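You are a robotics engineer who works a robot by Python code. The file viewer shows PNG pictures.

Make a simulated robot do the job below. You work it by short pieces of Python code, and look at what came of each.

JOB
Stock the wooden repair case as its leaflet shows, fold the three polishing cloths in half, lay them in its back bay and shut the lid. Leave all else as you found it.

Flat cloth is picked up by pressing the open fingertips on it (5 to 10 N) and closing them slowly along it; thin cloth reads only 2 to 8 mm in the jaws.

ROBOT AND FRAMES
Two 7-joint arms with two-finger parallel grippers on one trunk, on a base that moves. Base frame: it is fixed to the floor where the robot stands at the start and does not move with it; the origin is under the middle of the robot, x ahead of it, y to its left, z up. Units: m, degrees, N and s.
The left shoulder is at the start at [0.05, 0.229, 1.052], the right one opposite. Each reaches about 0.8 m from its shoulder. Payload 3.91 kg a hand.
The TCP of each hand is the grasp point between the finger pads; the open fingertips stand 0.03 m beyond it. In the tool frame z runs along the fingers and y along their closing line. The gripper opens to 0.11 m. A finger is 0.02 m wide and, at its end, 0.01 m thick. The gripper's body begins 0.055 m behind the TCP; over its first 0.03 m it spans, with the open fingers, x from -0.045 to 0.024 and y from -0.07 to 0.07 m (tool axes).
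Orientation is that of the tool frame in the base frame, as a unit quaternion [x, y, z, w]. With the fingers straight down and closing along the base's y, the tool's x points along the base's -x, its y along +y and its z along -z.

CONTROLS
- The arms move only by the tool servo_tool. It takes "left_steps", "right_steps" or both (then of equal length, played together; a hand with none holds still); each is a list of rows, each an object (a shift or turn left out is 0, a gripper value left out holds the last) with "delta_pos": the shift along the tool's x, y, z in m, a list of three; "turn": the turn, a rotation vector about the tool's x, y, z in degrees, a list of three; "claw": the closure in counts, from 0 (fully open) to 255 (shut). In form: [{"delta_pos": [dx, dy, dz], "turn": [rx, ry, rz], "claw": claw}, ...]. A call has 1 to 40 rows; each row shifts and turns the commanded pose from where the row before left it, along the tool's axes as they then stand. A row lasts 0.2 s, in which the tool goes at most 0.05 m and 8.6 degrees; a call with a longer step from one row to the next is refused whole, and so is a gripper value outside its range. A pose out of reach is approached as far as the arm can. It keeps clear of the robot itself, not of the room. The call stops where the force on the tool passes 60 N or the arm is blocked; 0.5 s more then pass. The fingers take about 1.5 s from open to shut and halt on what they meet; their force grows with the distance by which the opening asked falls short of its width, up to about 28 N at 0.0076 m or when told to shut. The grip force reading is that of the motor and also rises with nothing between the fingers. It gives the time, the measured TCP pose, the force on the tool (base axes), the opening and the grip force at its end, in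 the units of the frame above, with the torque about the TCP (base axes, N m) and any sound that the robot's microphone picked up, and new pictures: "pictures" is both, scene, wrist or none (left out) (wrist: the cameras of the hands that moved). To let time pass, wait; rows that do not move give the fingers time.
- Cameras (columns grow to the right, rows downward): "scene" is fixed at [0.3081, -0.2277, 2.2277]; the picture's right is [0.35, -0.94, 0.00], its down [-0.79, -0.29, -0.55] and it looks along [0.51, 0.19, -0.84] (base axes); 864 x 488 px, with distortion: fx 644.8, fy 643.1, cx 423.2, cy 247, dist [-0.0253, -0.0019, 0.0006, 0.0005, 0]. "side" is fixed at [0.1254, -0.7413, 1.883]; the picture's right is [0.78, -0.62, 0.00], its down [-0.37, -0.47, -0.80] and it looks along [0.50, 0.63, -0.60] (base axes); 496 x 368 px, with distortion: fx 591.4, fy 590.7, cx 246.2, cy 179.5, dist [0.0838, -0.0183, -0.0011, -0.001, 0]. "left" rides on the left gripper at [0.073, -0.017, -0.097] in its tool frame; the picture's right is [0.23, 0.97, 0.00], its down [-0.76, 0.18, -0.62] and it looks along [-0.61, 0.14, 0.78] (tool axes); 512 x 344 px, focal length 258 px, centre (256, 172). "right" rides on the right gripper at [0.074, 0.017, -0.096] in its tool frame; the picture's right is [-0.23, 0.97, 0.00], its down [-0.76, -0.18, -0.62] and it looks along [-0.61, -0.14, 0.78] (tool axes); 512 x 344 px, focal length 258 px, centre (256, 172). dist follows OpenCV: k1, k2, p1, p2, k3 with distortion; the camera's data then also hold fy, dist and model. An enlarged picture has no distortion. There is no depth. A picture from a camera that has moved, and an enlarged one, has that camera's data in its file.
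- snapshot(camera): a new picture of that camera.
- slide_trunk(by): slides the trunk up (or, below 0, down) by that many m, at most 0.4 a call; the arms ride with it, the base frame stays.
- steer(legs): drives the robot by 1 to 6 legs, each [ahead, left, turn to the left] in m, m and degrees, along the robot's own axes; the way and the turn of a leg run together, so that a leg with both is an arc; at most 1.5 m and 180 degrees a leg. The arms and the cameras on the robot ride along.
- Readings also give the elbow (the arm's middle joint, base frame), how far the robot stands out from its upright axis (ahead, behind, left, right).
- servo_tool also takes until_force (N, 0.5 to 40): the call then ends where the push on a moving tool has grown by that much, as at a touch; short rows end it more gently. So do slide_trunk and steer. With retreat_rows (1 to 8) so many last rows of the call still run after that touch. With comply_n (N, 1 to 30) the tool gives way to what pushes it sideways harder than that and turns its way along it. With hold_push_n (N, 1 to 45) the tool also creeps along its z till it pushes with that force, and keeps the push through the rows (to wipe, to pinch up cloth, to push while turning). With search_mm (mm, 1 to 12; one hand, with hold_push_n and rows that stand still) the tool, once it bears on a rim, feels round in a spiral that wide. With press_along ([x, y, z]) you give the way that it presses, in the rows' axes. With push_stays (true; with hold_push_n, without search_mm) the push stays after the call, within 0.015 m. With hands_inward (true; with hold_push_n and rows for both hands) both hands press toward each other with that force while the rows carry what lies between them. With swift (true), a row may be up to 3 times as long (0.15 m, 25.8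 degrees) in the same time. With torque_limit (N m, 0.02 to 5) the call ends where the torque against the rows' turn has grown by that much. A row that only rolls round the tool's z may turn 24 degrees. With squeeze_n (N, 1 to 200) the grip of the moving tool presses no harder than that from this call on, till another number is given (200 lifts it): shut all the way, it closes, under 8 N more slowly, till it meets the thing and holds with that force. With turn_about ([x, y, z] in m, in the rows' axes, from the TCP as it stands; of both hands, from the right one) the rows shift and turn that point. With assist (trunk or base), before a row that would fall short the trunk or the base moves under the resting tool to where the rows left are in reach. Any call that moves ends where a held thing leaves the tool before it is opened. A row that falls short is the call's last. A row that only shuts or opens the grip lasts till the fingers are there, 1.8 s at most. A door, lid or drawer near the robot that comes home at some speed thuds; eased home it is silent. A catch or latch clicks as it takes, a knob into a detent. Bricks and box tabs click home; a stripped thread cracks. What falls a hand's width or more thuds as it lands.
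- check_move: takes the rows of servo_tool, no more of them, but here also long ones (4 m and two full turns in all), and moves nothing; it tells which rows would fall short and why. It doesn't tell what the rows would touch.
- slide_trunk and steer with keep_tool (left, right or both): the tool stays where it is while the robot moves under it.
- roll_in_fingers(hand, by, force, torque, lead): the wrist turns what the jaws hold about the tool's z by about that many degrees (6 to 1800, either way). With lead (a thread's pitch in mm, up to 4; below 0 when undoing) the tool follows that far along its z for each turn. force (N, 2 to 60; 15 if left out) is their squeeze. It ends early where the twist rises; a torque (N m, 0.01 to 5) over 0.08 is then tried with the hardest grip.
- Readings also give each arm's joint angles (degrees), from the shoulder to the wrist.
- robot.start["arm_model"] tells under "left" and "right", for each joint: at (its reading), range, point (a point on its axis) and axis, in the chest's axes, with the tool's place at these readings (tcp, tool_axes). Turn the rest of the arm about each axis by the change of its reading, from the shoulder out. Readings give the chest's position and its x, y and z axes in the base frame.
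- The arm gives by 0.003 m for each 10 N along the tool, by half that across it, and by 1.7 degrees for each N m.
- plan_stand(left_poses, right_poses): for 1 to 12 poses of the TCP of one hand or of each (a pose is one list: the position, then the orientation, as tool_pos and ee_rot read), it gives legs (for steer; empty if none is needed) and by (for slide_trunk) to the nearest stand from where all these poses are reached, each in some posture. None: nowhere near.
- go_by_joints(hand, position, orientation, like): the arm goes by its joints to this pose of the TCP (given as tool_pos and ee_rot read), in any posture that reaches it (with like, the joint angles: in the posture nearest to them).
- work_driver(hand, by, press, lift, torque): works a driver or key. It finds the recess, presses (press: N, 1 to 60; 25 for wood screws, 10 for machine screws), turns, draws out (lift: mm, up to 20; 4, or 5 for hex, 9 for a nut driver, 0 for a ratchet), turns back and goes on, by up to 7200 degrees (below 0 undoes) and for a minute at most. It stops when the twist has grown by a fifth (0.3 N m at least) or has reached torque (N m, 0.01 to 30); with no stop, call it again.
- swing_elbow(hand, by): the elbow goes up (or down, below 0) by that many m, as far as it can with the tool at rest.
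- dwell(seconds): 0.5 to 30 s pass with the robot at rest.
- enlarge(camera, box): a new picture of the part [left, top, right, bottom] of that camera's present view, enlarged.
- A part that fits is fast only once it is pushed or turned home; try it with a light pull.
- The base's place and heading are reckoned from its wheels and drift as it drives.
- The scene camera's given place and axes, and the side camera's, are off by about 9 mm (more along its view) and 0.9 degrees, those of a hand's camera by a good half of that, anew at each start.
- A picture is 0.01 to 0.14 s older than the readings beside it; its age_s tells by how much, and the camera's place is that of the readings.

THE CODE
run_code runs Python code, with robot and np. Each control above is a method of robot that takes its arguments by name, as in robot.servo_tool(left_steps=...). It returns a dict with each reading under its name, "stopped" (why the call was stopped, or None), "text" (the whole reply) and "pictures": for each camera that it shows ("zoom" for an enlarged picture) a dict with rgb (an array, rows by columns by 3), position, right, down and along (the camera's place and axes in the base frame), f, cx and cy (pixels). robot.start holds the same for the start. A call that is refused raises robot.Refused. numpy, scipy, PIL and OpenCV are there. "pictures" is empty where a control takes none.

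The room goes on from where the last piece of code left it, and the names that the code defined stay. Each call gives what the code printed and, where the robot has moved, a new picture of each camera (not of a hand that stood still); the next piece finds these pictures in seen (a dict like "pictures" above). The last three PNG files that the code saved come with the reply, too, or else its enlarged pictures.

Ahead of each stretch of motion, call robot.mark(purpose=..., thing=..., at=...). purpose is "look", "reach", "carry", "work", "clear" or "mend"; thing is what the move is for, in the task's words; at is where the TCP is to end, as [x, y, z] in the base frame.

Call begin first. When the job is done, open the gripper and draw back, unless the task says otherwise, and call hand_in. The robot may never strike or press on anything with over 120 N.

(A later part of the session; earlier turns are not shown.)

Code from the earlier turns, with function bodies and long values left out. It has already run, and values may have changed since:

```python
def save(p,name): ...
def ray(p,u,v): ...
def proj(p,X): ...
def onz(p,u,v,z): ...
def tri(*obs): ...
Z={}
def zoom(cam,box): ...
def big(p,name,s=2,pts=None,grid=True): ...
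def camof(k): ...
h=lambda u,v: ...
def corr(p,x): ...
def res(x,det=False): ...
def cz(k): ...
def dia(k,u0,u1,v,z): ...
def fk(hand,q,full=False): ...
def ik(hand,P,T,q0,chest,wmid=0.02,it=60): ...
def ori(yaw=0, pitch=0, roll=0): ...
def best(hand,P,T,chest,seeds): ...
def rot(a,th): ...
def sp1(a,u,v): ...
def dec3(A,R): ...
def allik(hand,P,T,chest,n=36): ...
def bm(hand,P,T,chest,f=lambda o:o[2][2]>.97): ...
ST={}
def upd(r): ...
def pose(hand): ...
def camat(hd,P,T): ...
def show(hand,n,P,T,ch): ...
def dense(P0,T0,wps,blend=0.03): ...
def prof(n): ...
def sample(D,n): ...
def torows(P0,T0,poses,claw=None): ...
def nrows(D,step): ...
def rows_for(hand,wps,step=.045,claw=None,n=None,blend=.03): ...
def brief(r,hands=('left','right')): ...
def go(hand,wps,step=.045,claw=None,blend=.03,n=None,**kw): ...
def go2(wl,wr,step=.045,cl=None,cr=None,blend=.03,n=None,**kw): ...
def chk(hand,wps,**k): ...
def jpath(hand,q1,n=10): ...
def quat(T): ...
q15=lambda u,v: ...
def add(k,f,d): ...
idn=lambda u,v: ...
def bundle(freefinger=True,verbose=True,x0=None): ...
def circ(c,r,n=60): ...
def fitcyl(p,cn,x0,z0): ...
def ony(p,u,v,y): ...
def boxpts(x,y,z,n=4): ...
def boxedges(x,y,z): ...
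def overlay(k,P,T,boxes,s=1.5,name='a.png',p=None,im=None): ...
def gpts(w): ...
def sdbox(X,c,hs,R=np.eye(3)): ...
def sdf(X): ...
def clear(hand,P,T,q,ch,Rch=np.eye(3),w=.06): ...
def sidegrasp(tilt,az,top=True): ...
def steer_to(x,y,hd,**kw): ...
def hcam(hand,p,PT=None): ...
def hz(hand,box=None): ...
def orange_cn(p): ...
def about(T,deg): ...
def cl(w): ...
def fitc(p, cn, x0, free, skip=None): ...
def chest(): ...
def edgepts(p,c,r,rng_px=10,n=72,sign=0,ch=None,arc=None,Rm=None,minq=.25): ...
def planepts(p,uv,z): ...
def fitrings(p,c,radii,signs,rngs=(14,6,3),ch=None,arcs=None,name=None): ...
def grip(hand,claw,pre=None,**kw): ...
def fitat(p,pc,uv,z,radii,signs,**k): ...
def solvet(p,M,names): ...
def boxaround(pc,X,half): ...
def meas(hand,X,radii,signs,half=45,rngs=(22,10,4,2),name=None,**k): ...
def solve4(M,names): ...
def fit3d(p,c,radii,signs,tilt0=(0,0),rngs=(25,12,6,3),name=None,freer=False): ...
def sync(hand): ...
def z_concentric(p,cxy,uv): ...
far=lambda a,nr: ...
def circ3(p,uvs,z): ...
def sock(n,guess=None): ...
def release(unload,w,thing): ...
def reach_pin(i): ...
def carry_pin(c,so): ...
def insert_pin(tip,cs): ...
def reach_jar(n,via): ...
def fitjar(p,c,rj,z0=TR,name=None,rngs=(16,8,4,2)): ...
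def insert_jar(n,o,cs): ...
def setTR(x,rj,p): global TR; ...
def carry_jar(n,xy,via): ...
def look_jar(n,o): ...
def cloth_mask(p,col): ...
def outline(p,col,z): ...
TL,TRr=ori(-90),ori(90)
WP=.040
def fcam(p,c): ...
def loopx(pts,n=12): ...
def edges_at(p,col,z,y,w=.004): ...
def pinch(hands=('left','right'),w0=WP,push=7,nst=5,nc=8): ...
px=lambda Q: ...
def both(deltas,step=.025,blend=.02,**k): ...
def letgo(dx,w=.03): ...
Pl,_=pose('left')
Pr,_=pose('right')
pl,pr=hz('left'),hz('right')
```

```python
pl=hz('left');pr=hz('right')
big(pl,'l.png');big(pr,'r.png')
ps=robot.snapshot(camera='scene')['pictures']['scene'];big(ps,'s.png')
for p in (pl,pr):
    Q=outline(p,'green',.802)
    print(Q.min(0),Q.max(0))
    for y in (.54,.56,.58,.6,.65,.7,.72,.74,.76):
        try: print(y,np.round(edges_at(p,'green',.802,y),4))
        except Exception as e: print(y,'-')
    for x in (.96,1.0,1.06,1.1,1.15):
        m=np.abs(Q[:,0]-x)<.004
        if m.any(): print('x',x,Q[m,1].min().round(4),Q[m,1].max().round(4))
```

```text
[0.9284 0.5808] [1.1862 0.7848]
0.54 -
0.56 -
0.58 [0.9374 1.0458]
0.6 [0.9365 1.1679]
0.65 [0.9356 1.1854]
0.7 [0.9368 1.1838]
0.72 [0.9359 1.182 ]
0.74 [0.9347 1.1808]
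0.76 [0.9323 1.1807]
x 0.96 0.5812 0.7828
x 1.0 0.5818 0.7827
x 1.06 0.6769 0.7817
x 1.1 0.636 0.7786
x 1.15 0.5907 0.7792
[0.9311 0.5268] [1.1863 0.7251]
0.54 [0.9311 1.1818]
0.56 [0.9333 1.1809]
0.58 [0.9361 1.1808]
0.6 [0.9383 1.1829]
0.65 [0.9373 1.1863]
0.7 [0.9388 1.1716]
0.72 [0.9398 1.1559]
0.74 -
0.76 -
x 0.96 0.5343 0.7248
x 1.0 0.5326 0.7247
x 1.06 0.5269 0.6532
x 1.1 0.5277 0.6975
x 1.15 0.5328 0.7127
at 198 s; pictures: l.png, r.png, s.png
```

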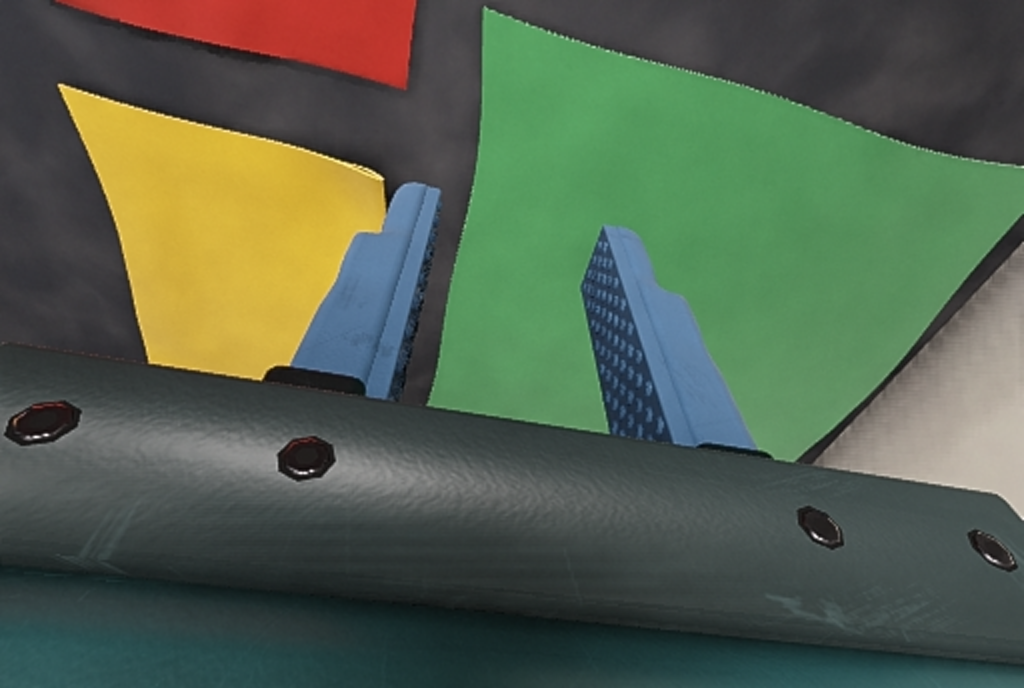

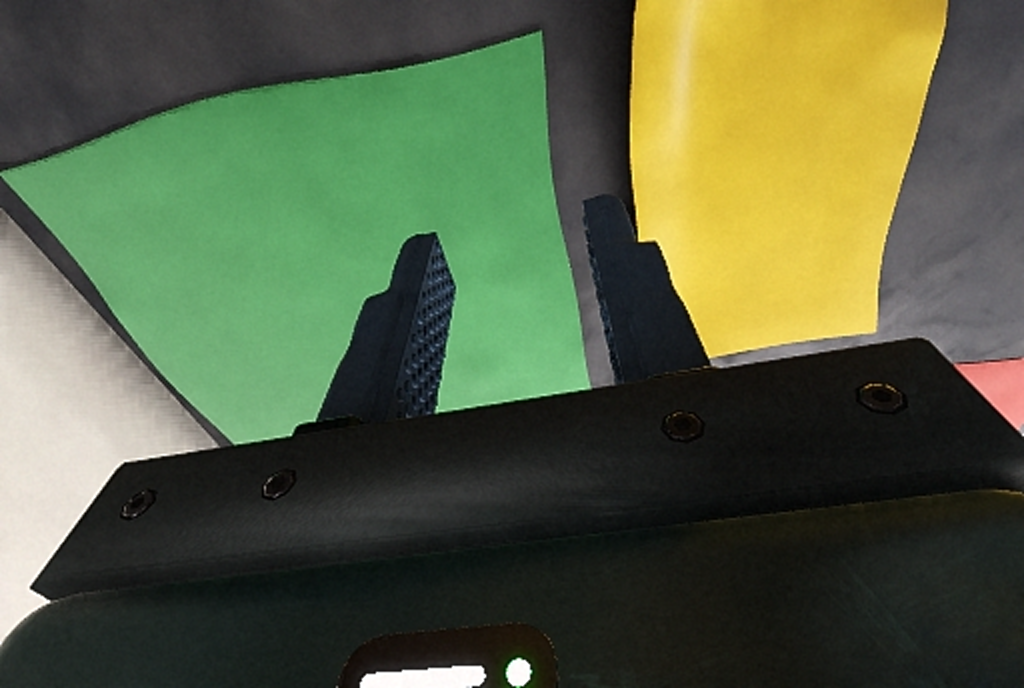

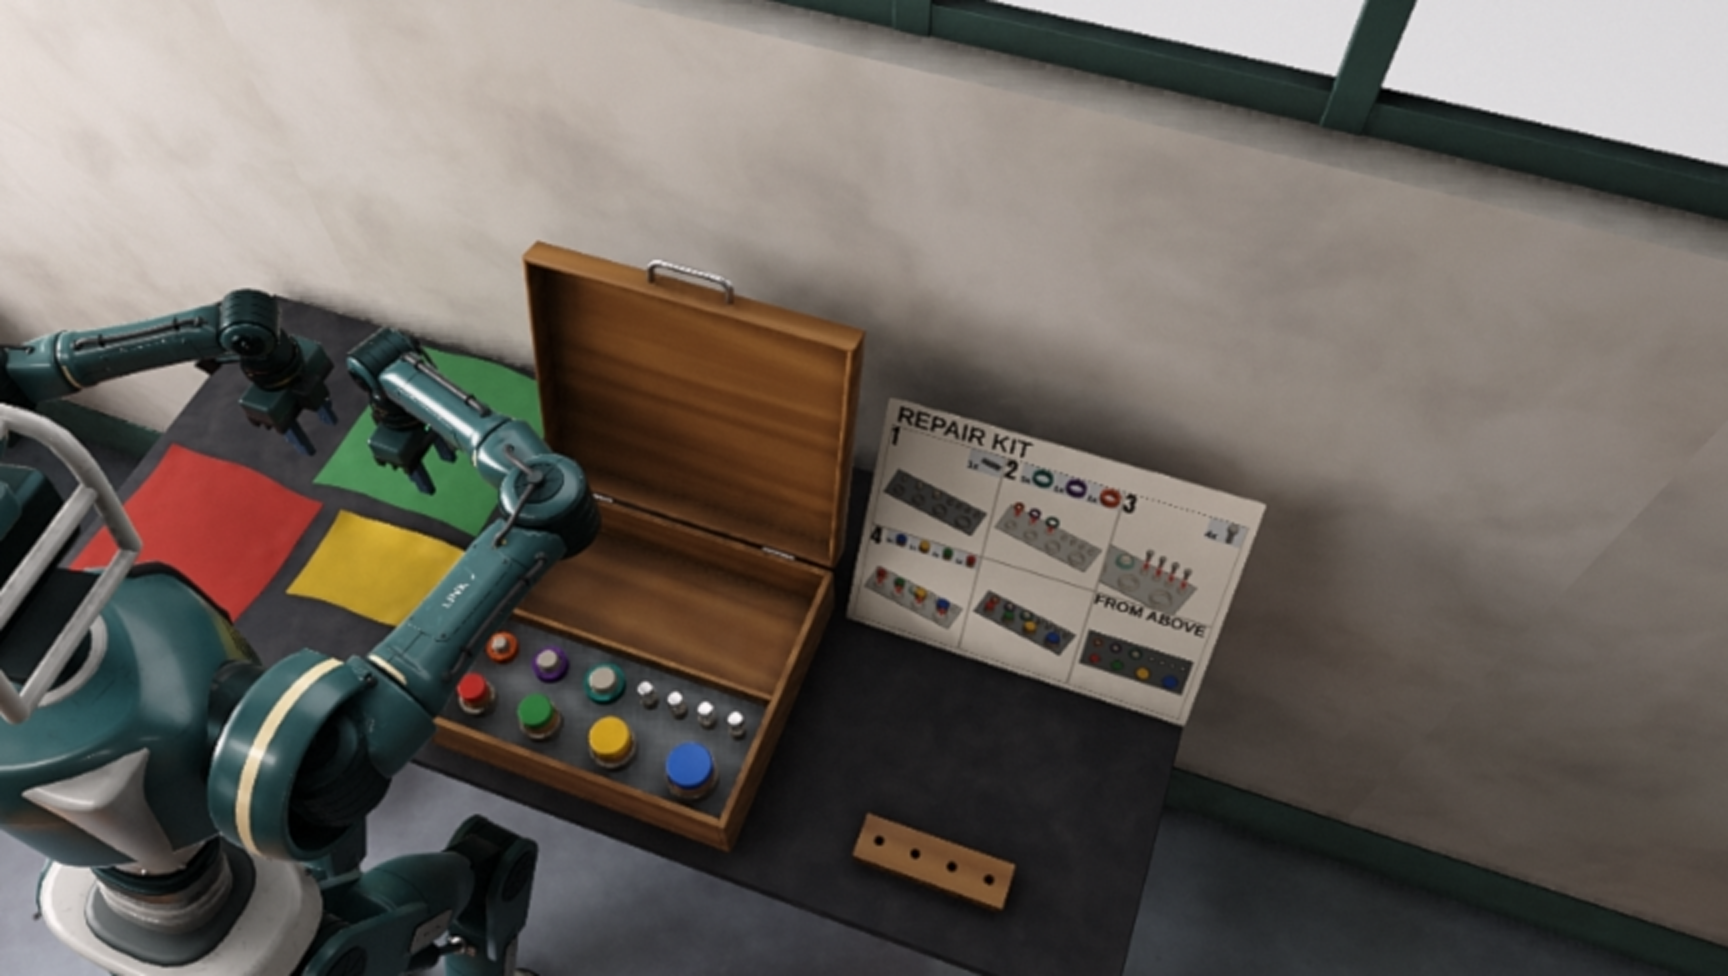

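```python
zs=fcam(zoom('scene',[160,180,280,270]),'scene')
pd=robot.snapshot(camera='side')['pictures']['side']
Pr,Tr=pose('right')
off=np.array([.002,.006,0])
q=proj(fcam(pd,'side'),Pr-off);print(q)
q=np.ravel(q)
zd=fcam(zoom('side',[int(q[0]-60),max(0,int(q[1]-70)),int(q[0]+60),max(0,int(q[1]-70))+90]),'side')
def boxpts(P,T,xr,yr,zr):
    return np.array([P+T@np.array([x,y,z]) for x in xr for y in yr for z in zr])
B=boxpts(Pr-off,Tr,(.06,.105),(-.01,.045),(-.088,-.125))
tips=np.array([Pr-off+Tr@np.array([0,s*.025,.03]) for s in(-1,1)])
for p,n in((zs,'a.png'),(zd,'b.png')):
    big(p,n,s=1.5 if False else 1,pts=np.array([np.ravel(proj(p,b)) for b in np.vstack([B,tips])]))
    print(p['rgb'].shape)
print(ST.keys())
```

```text
[[184.3536 122.7787]]
(486, 864, 3)
(369, 496, 3)
dict_keys(['stopped', 'time', 'left_tool_pos', 'left_ee_rot', 'left_wrist_force', 'left_wrist_torque', 'left_width', 'left_grasp_force', 'left_joint angles', 'left_elbow', 'right_tool_pos', 'right_ee_rot', 'right_wrist_force', 'right_wrist_torque', 'right_width', 'right_grasp_force', 'right_joint angles', 'right_elbow', 'trunk travel left (down, up)', 'robot x, y, heading', 'stands out', 'chest position', 'chest axes', 'arm_model', "left joints allow a turn about the tool's z of", 'left_mean force', 'right_mean force', 'stopped in row 3 (left hand)', 'stopped in row 6 (left hand)', "right joints allow a turn about the tool's z of", 'stopped in row 9 (right hand)', 'stopped in row 12 (right hand)', 'stopped in row 8 (right hand)'])
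at 198 s; pictures: a.png, b.png
```

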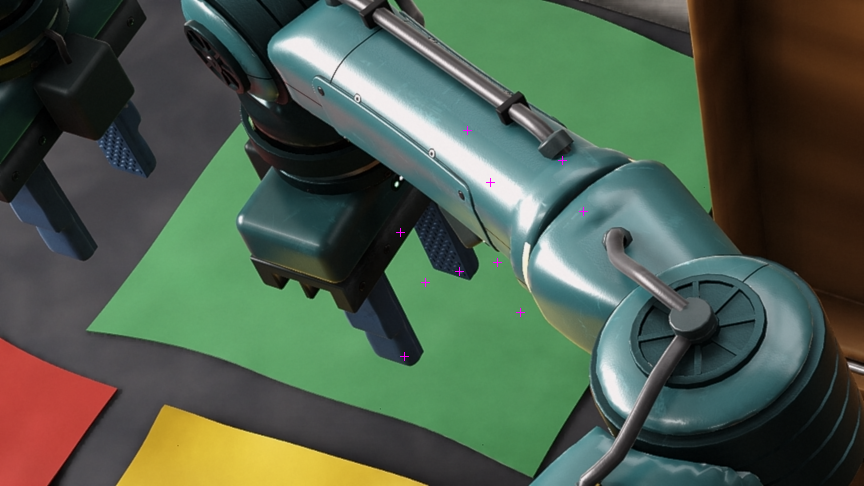

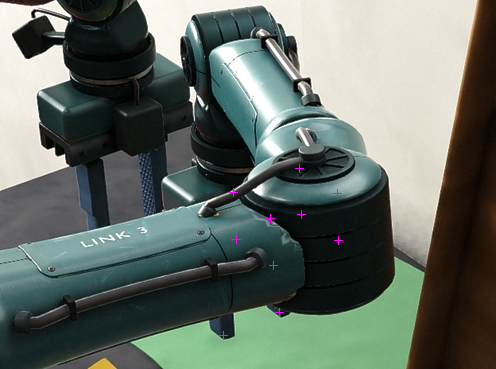

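```python
Pl,Tl=pose('left')
zd=fcam(zoom('side',[115,45,185,100]),'side')
zs=fcam(zoom('scene',[95,135,185,205]),'scene')
B=boxpts(Pl-off,Tl,(.074,.105),(-.017,),(-.088,-.125))
C=np.array([Pl-off+Tl@np.array([.073,-.017,-.097])])
for p,n in((zs,'a.png'),(zd,'b.png')):
    big(p,n,s=2,pts=np.array([np.ravel(proj(p,b)) for b in np.vstack([B,C])]))
ch=ST['chest position'];print(ch,ST['right_joint angles'],ST['right_elbow'])
for yaw in (90,-90):
  for P in ([1.057,.556,.832],[1.04,.556,.96],[.94,.556,.845]):
    o=allik('right',np.array(P),ori(yaw),np.array(ch))
    print(yaw,P,[(round(a[0],1),np.round(a[1]).tolist(),np.round(a[2],2).tolist()) for a in o[:2]])
print([ (j['range']) for j in robot.start['arm_model']['right']['joints']] if 'joints' in robot.start['arm_model']['right'] else robot.start['arm_model']['right'])
```

```text
[0.4748, 0.5867, 1.1498] [90.3, 14.8, -95.8, 85.0, 91.0, -84.3, -20.0] [0.8301, 0.2979, 1.15]
90 [1.057, 0.556, 0.832] [(np.float64(24.2), [76.0, 1.0, -90.0, 43.0, 81.0, -80.0, -47.0], [0.83, 0.37, 1.08]), (np.float64(24.2), [76.0, 1.0, -90.0, 43.0, -99.0, 80.0, 133.0], [0.83, 0.37, 1.08])]
90 [1.04, 0.556, 0.96] [(np.float64(29.5), [98.0, 6.0, -106.0, 58.0, 105.0, -82.0, -40.0], [0.83, 0.34, 1.19]), (np.float64(29.5), [98.0, 6.0, -106.0, 58.0, -75.0, 82.0, 140.0], [0.83, 0.34, 1.19])]
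90 [0.94, 0.556, 0.845] [(np.float64(38.3), [82.0, 17.0, -101.0, 86.0, 84.0, -77.0, -19.0], [0.82, 0.29, 1.11]), (np.float64(37.0), [89.0, 15.0, -110.0, 86.0, 91.0, -70.0, -19.0], [0.83, 0.3, 1.14])]
-90 [1.057, 0.556, 0.832] [(np.float64(24.3), [76.0, 1.0, -90.0, 43.0, 81.0, -80.0, 133.0], [0.83, 0.37, 1.08]), (np.float64(24.3), [76.0, 1.0, -90.0, 43.0, -99.0, 80.0, -47.0], [0.83, 0.37, 1.08])]
-90 [1.04, 0.556, 0.96] [(np.float64(29.5), [98.0, 6.0, -106.0, 58.0, 105.0, -82.0, 140.0], [0.83, 0.34, 1.19]), (np.float64(29.5), [98.0, 6.0, -106.0, 58.0, -75.0, 82.0, -40.0], [0.83, 0.34, 1.19])]
-90 [0.94, 0.556, 0.845] [(np.float64(38.4), [82.0, 17.0, -101.0, 86.0, -96.0, 77.0, -19.0], [0.82, 0.29, 1.11]), (np.float64(37.0), [89.0, 15.0, -110.0, 86.0, -89.0, 70.0, -19.0], [0.83, 0.3, 1.14])]
{'at': [147.83, -0.42, -115.5, 45.1, -32.4, 115.07, -134.66], 'range': [[-66.0, 170.0], [-23.0, 147.0], [-147.0, 147.0], [2.0, 144.0], [-164.0, 164.0], [-115.0, 115.0], [-172.0, 172.0]], 'point': [[0.05, -0.1646, 0.0], [0.05, -0.229, 0.0], [0.0995, -0.2283, 0.0787], [0.2223, -0.2087, 0.2577], [0.2853, -0.1594, 0.3144], [0.4142, -0.028, 0.4023], [0.4147, -0.0279, 0.3474]], 'axis': [[0.0, -1.0, 0.0], [0.8465, 0.0, -0.5324], [0.5324, 0.0073, 0.8464], [-0.7657, 0.4306, 0.4779], [0.6315, 0.6445, 0.4311], [-0.712, 0.7021, -0.0066], [0.0104, 0.0012, -0.9999]], 'slides': [False, False, False, False, False, False, False], 'tcp': [0.4162, -0.0277, 0.2124], 'tool_axes': [[-0.9999, -0.0011, -0.0105], [-0.0011, 1.0, 0.0012], [0.0104, 0.0012, -0.9999]], 'tab': array([0.6106, 0.6108, 0.611 , 0.6112, 0.6113, 0.6113, 0.6113, 0.6113, 0.6112, 0.611 , 0.6108, 0.6106, 0.6103, 0.61  , 0.6096, 0.6092, 0.6087,
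       0.6082, 0.6077, 0.6071, 0.6064, 0.6057, 0.605 , 0.6042, 0.6034, 0.6025, 0.6015, 0.6006, 0.5996, 0.5985, 0.5974, 0.5962, 0.595 , 0.5938,
       0.5925, 0.5912, 0.5898, 0.5884, 0.5869, 0.5854, 0.5838, 0.5822, 0.5806, 0.5789, 0.5771, 0.5753, 0.5735, 0.5717, 0.5697, 0.5678, 0.5658,
       0.5638, 0.5617, 0.5595, 0.5574, 0.5552, 0.5529, 0.5506, 0.5483, 0.5459, 0.5435, 0.541 , 0.5385, 0.536 , 0.5334, 0.5308, 0.5281, 0.5254,
       0.5226, 0.5198, 0.517 , 0.5142, 0.5112, 0.5083, 0.5053, 0.5023, 0.4992, 0.4961, 0.493 , 0.4898, 0.4866, 0.4834, 0.4801, 0.4768, 0.4734,
       0.47  , 0.4666, 0.4631, 0.4596, 0.4561, 0.4525, 0.4489, 0.4453, 0.4416, 0.4379, 0.4342, 0.4304, 0.4266, 0.4228, 0.4189, 0.415 , 0.4111,
       0.4071, 0.4031, 0.3991, 0.395 , 0.391 , 0.3868, 0.3827, 0.3785, 0.3743, 0.3701, 0.3658, 0.3616, 0.3572, 0.3529, 0.3485, 0.3441, 0.3397,
       0.3353, 0.3308, 0.3263, 0.3218, 0.3172, 0.3127, 0.3081, 0.3035, 0.2988, 0.2942, 0.2895, 0.2848, 0.28  , 0.2753, 0.2705, 0.2657, 0.2609,
       0.2561, 0.2512, 0.2464, 0.2415, 0.2366, 0.2316, 0.2267])}
at 198 s; pictures: a.png, b.png
```

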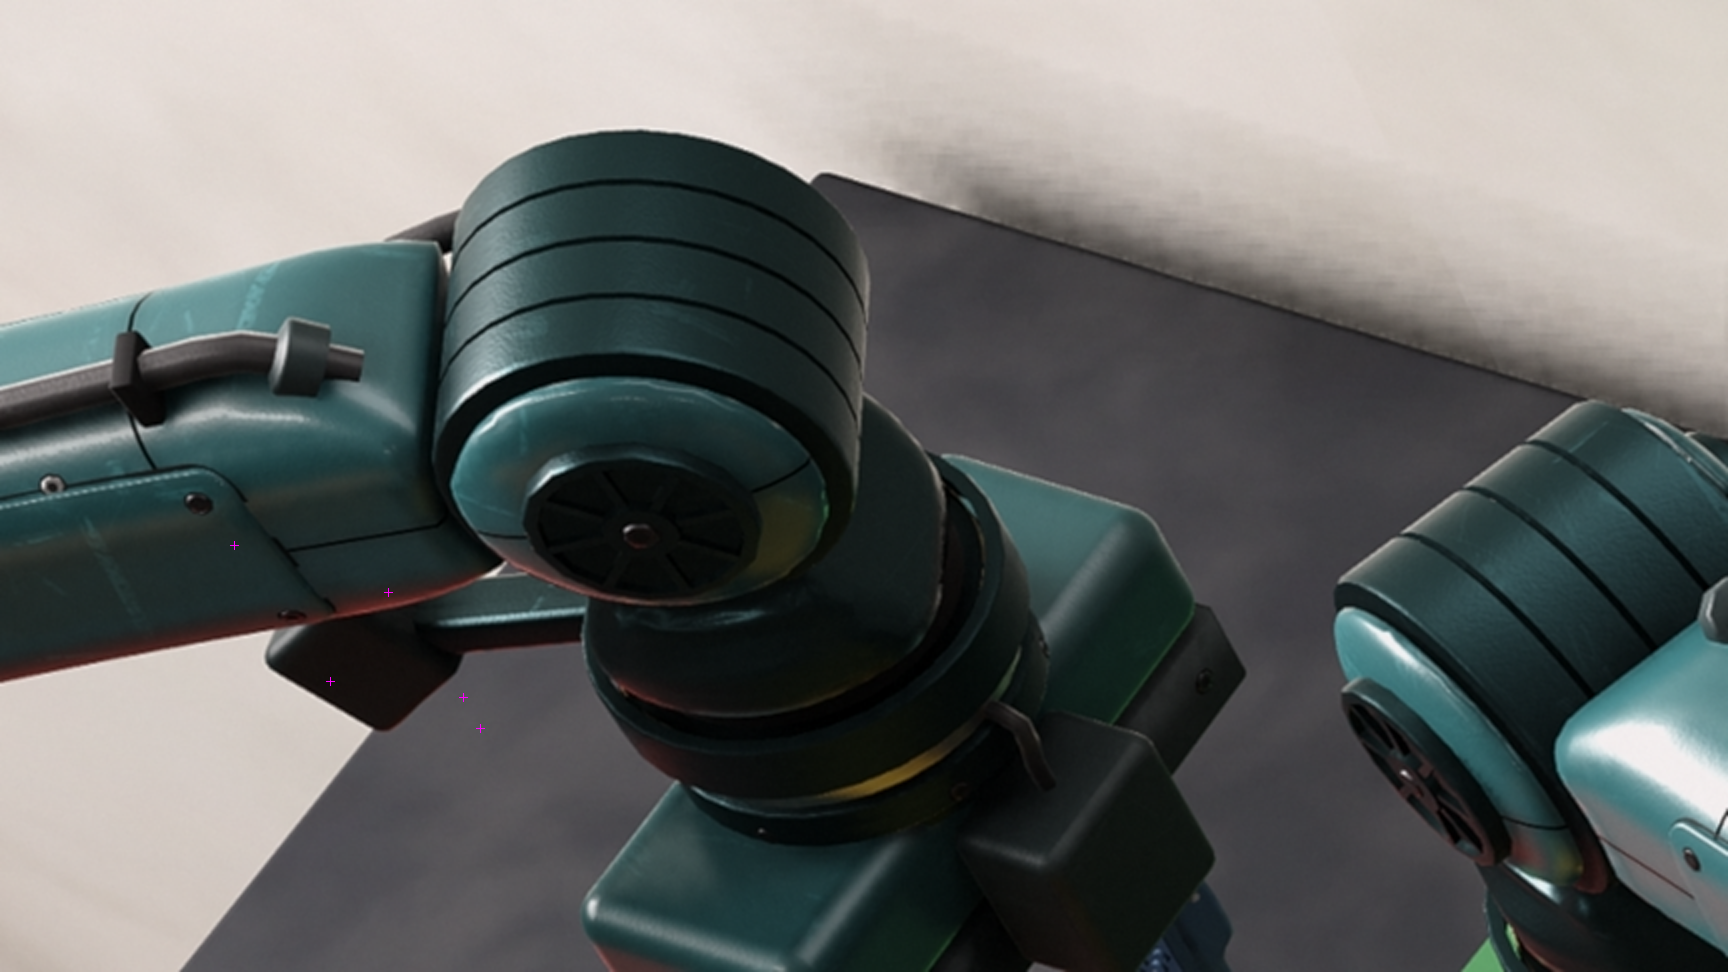

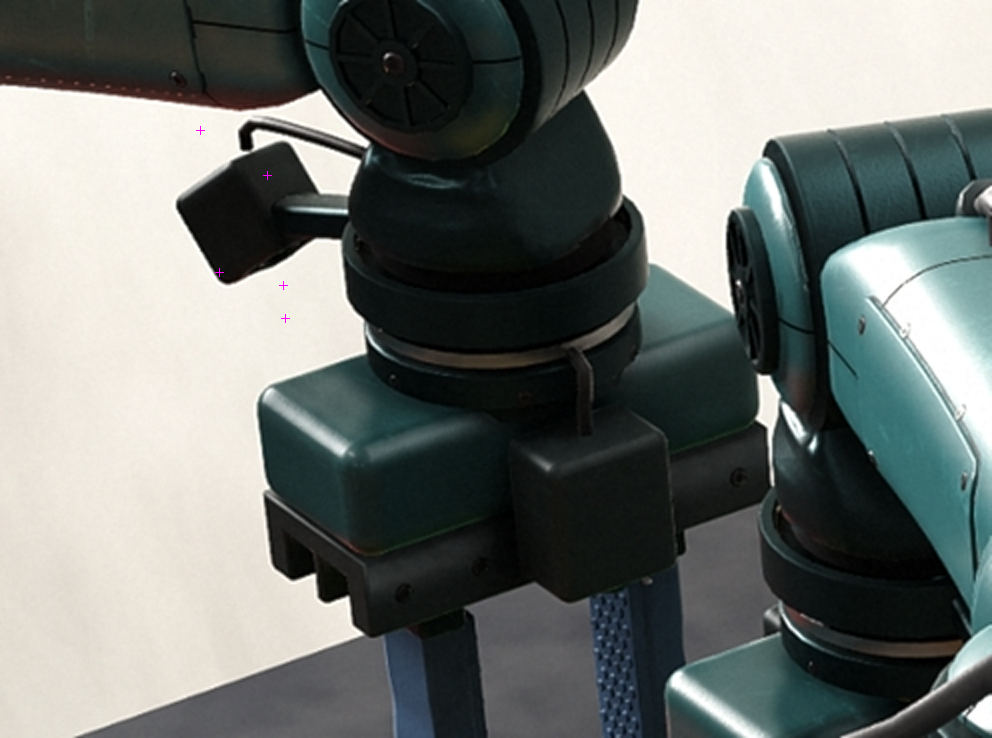

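```python
TRg=ori(90,roll=-3)
robot.mark(purpose='reach',thing='green polishing cloth',at=[1.057,.5595,.839])
r=go2([(np.array([1.045,.751,.875]),TL),(np.array([1.057,.7535,.840]),TL)],[(np.array([1.045,.571,.875]),TRg),(np.array([1.057,.5595,.839]),TRg)],step=.025,blend=.02)
pl=hz('left');pr=hz('right')
big(pl,'l.png');big(pr,'r.png')
for p in (pl,pr):
    Q=outline(p,'green',.802)
    for x in (1.0,1.03,1.057,1.08,1.1):
        m=np.abs(Q[:,0]-x)<.004
        if m.any(): print('x',x,Q[m,1].min().round(4),Q[m,1].max().round(4))
    print(Q.min(0),Q.max(0))
```

```text
t=200.3 stopped=None
 left [1.0576 0.7531 0.8398] q[0.708, 0.706, 0.0, 0.001] F[0.5, 0.0, 0.8] w=0.0406 g=0.1 j=[ 73.  22. -81.  59.  75. -84. -54.]
 right [1.0574 0.5595 0.8391] q[0.708, -0.706, 0.019, 0.018] F[-0.2, -0.2, 0.4] w=0.0403 g=0.0 j=[ 80.  -1. -98.  41.  87. -79. -47.]
  left joints allow a turn about the tool's z of: [120.0, -230.0]
  right joints allow a turn about the tool's z of: [220.0, -120.0]
x 1.0 0.6961 0.7824
x 1.03 0.6837 0.7826
x 1.057 0.6827 0.7817
x 1.08 0.6826 0.78
x 1.1 0.6825 0.778
[0.9332 0.6825] [1.1821 0.7835]
x 1.0 0.5327 0.6193
x 1.03 0.5294 0.5517
x 1.057 0.5274 0.6209
x 1.08 0.5273 0.6209
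x 1.1 0.5286 0.6211
[0.9318 0.5272] [1.1826 0.6211]
at 200 s; pictures: scene, right, left, side, l.png, r.png
```

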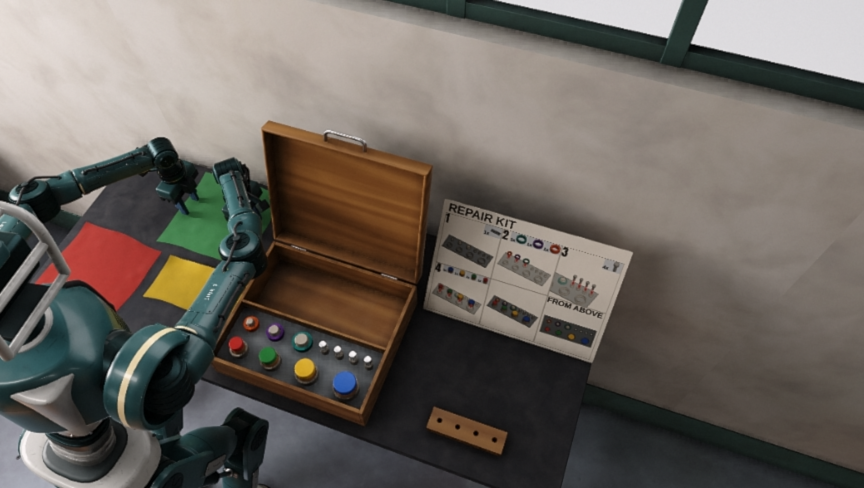

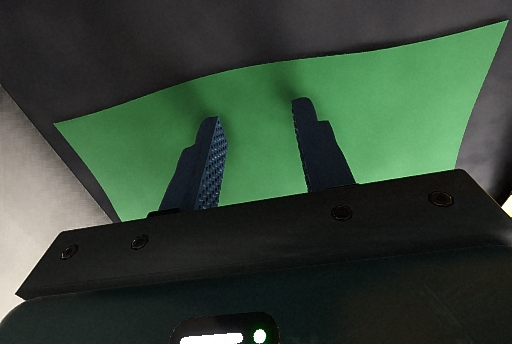

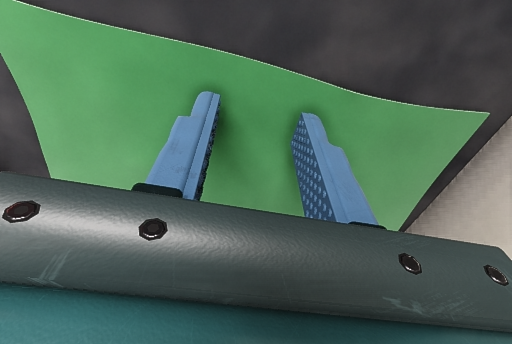

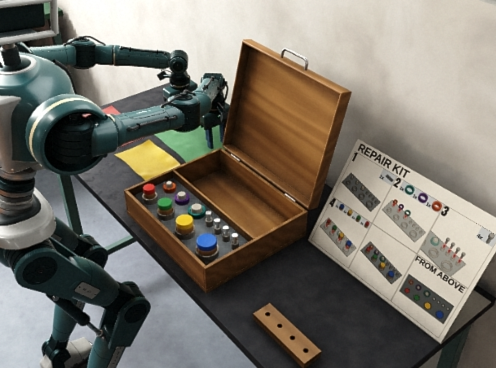

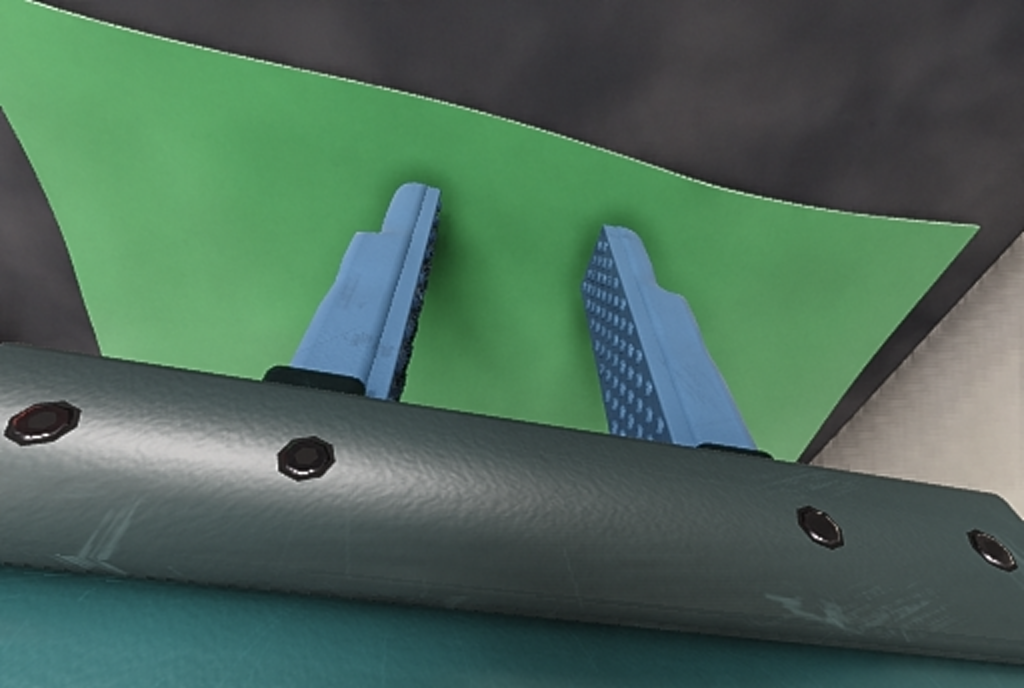

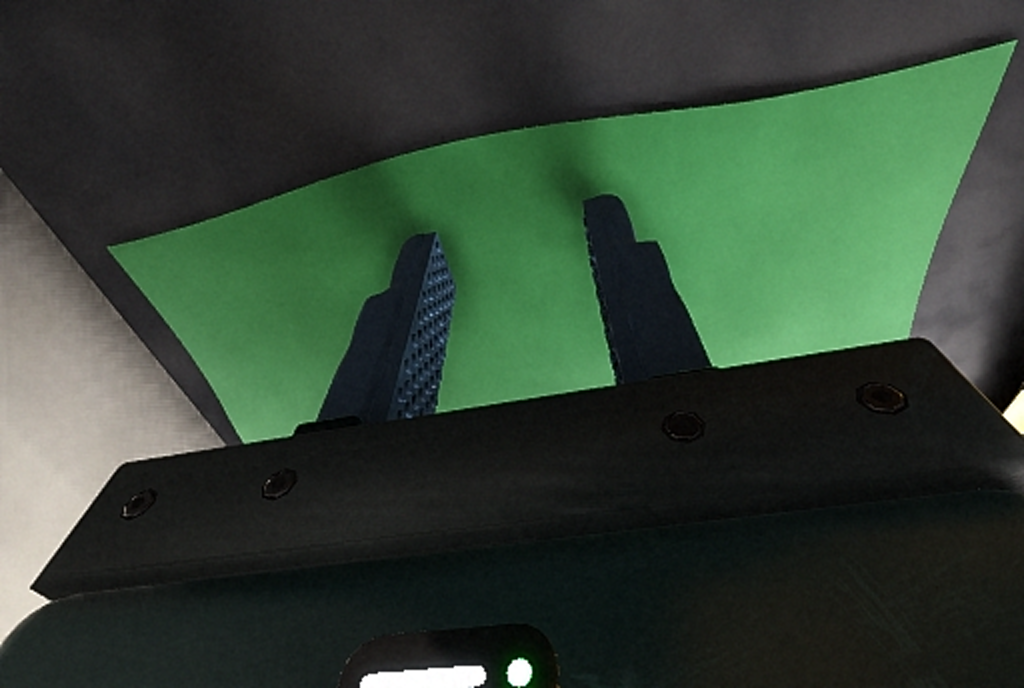

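```python
robot.mark(purpose='work',thing='green polishing cloth',at=[1.057,.5595,.832])
r=pinch(push=9)
```

```text
t=202.6 stopped=stopped in row 7 (right hand): the held thing left the tool; the commanded pose is now the measured one
 left [1.0574 0.7529 0.8343] q[0.71, 0.705, -0.001, -0.001] F[-1.5, -0.7, 2.8] w=0.0294 g=0.0 j=[ 72.  22. -81.  58.  75. -83. -54.]
 right [1.0584 0.5589 0.8328] q[-0.705, 0.709, -0.017, -0.017] F[-1.4, -0.5, 2.8] w=0.029 g=0.2 j=[ 79.  -2. -98.  39.  87. -79. -48.]
  left joints allow a turn about the tool's z of: [110.0, -230.0]
  right joints allow a turn about the tool's z of: [220.0, -120.0]
  stopped in row 7 (right hand): the held thing left the tool; the commanded pose is now the measured one
at 203 s; pictures: scene, right, left, side
```

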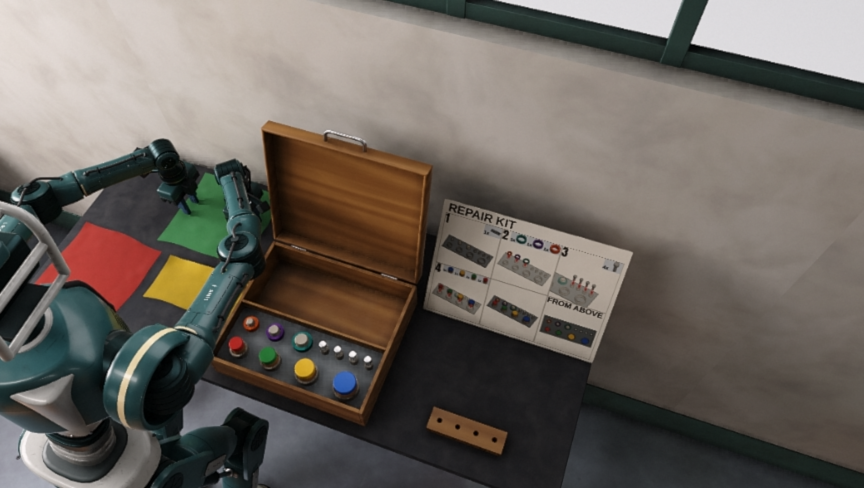

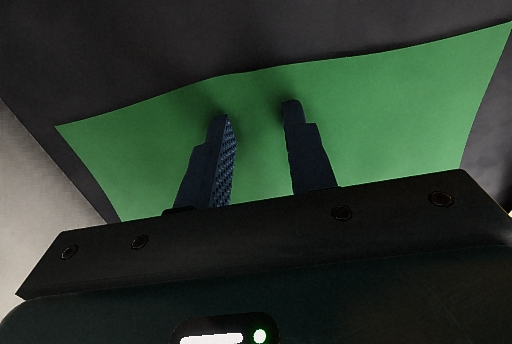

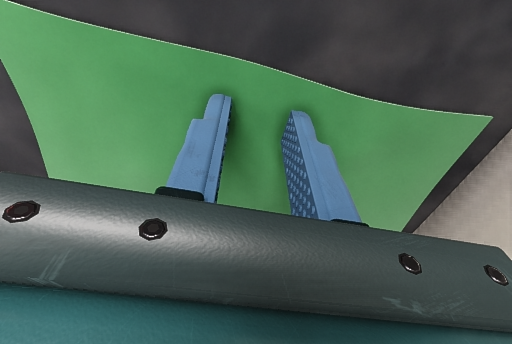

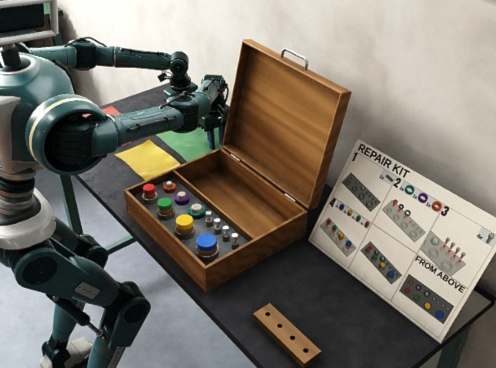

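```python
r=pinch(w0=.029,push=9,nst=4,nc=6)
pl=hz('left');pr=hz('right')
big(pl,'l.png');big(pr,'r.png')
```

```text
t=210.8 stopped=None
 left [1.0584 0.7521 0.8343] q[0.708, 0.706, 0.002, 0.003] F[1.9, -0.6, 8.4] w=0.0046 g=3.3 j=[ 72.  22. -81.  58.  74. -83. -54.]
 right [1.0581 0.5597 0.8328] q[-0.707, 0.707, -0.015, -0.016] F[-2.1, 0.2, 9.5] w=0.0023 g=28.2 j=[ 79.  -2. -97.  38.  86. -79. -48.]
  left joints allow a turn about the tool's z of: [110.0, -230.0]
  right joints allow a turn about the tool's z of: [220.0, -120.0]
at 211 s; pictures: scene, right, left, side, l.png, r.png
```

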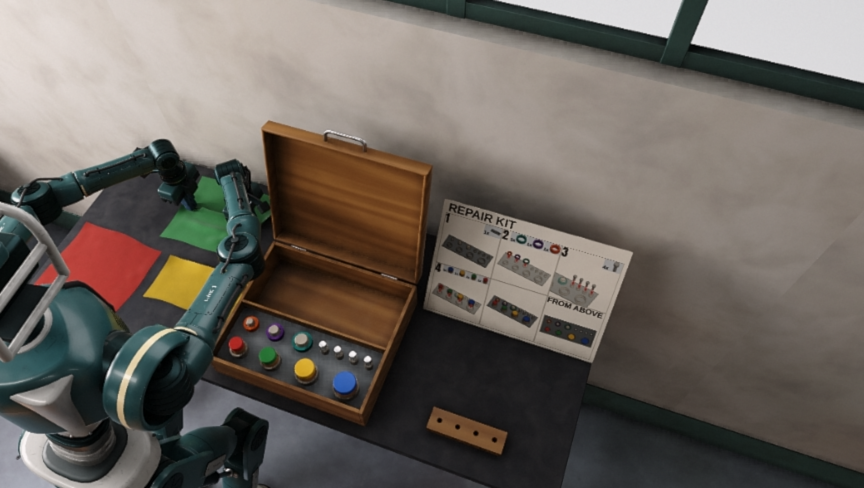

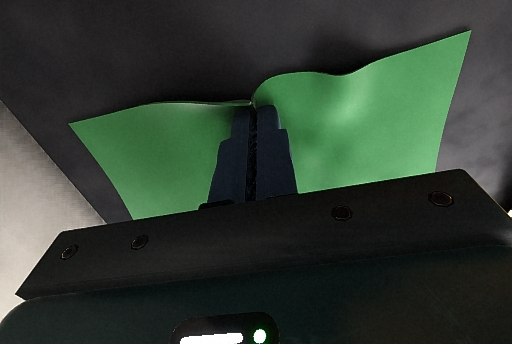

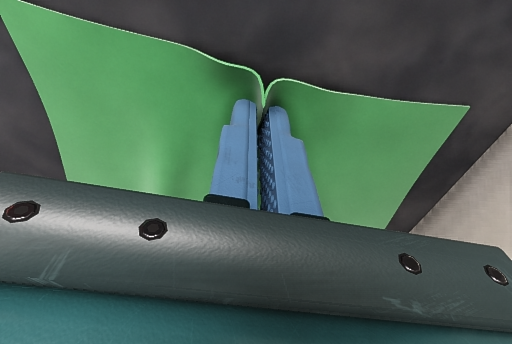

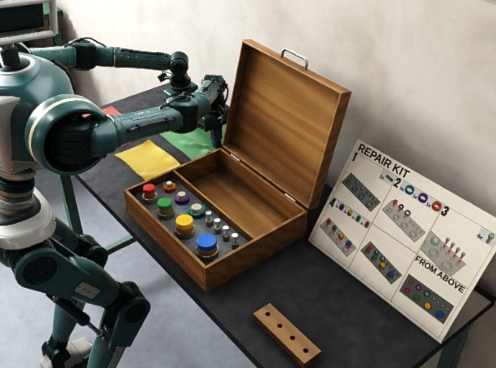

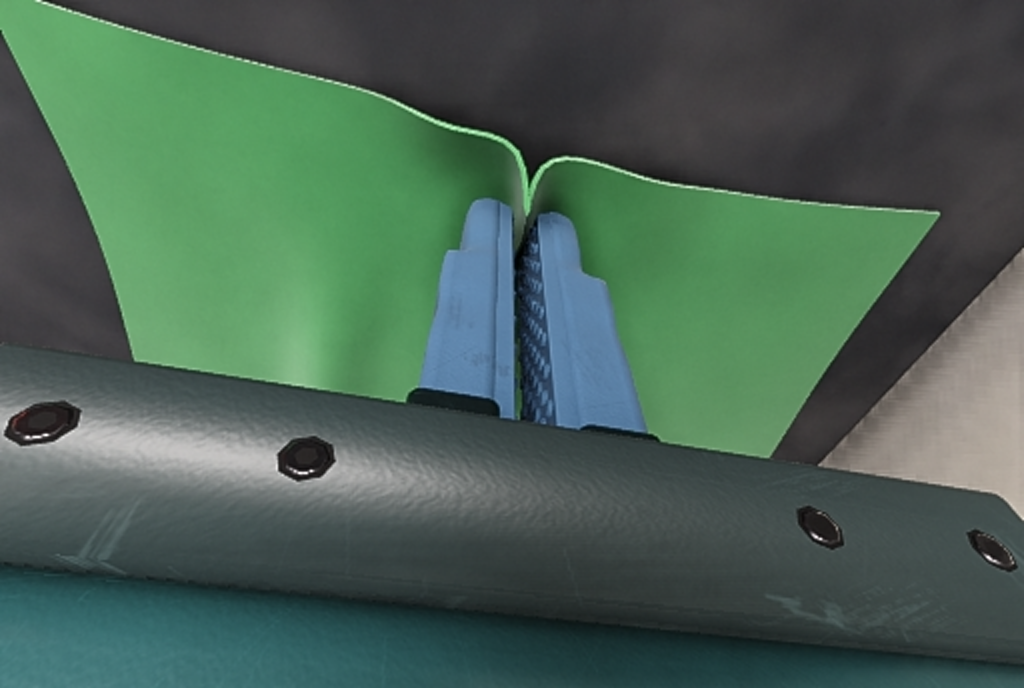

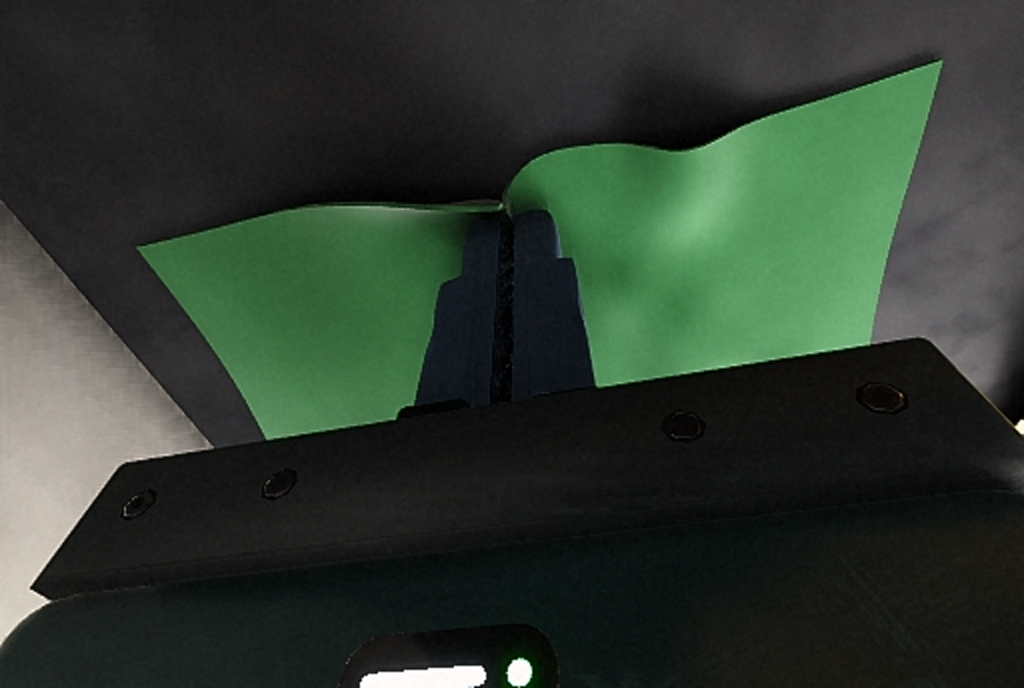

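```python
s=robot.snapshot(camera='left');print(s['text'][:600])
a=zoom('right',[170,40,350,160]);b=zoom('left',[170,40,350,160])
big(a,'a.png',2);big(b,'b.png',2)
```

```text
taken
at 211 s; pictures: a.png, b.png
```

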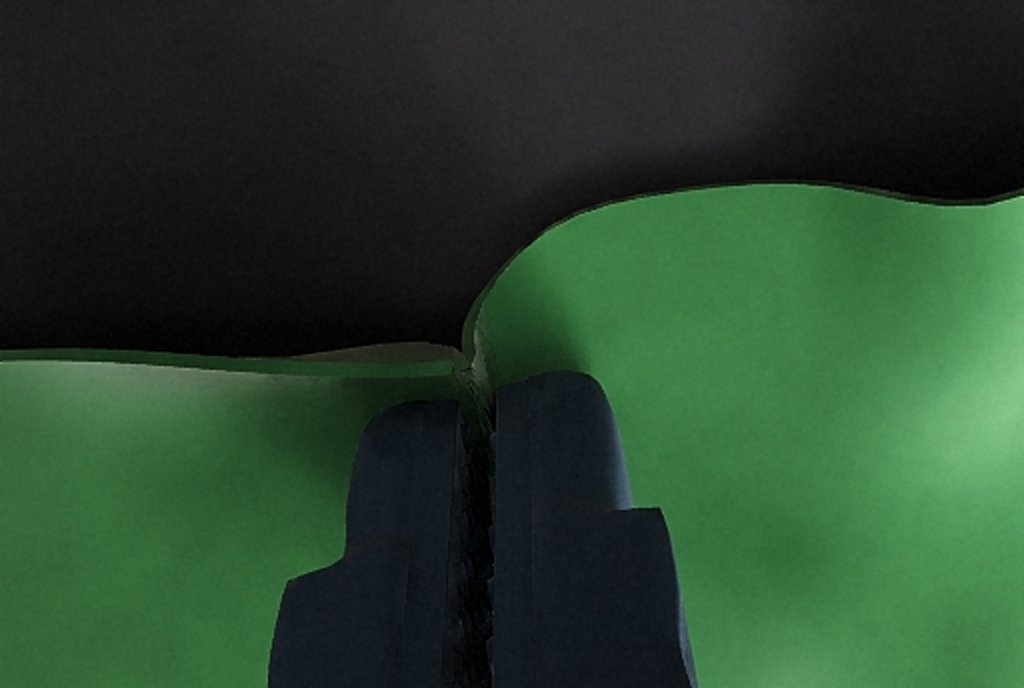

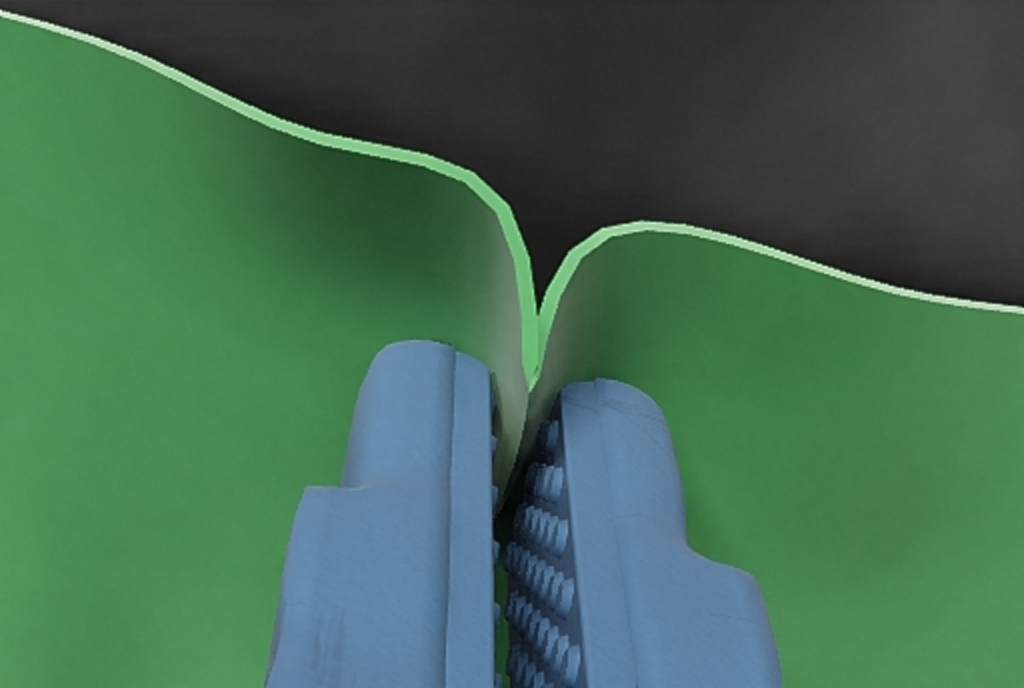

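```python
print('R far',onz(pr,*h(136,246),.802).round(4),'R near',onz(pr,*h(942,60),.802).round(4),'L far',onz(pl,*h(940,212),.802).round(4))
robot.mark(purpose='work',thing='green polishing cloth',at=[1.073,.571,.961])
r=both([[0,.004,.07],[.015,.011,.128]],cl=255,cr=255)
pl=hz('left');pr=hz('right')
big(pl,'l.png');big(pr,'r.png')
big(zoom('side',[140,70,260,190]),'s.png',2)
```

```text
R far [1.1658 0.5339 0.802 ] R near [0.9516 0.5336 0.802 ] L far [1.1634 0.7845 0.802 ]
t=212.7 stopped=None
 left [1.0741 0.7635 0.9572] q[0.709, 0.705, -0.001, -0.004] F[0.4, 0.2, 0.4] w=0.0023 g=27.6 j=[ 83.  22. -76.  58.  78. -97. -56.]
 right [1.0728 0.5697 0.9563] q[-0.705, 0.709, -0.003, -0.002] F[-0.1, -0.1, 0.2] w=0.0023 g=27.8 j=[ 89.  -2. -90.  39.  89. -90. -48.]
  left joints allow a turn about the tool's z of: [110.0, -230.0]
  right joints allow a turn about the tool's z of: [220.0, -120.0]
at 214 s; pictures: scene, right, left, side, l.png, r.png, s.png
```

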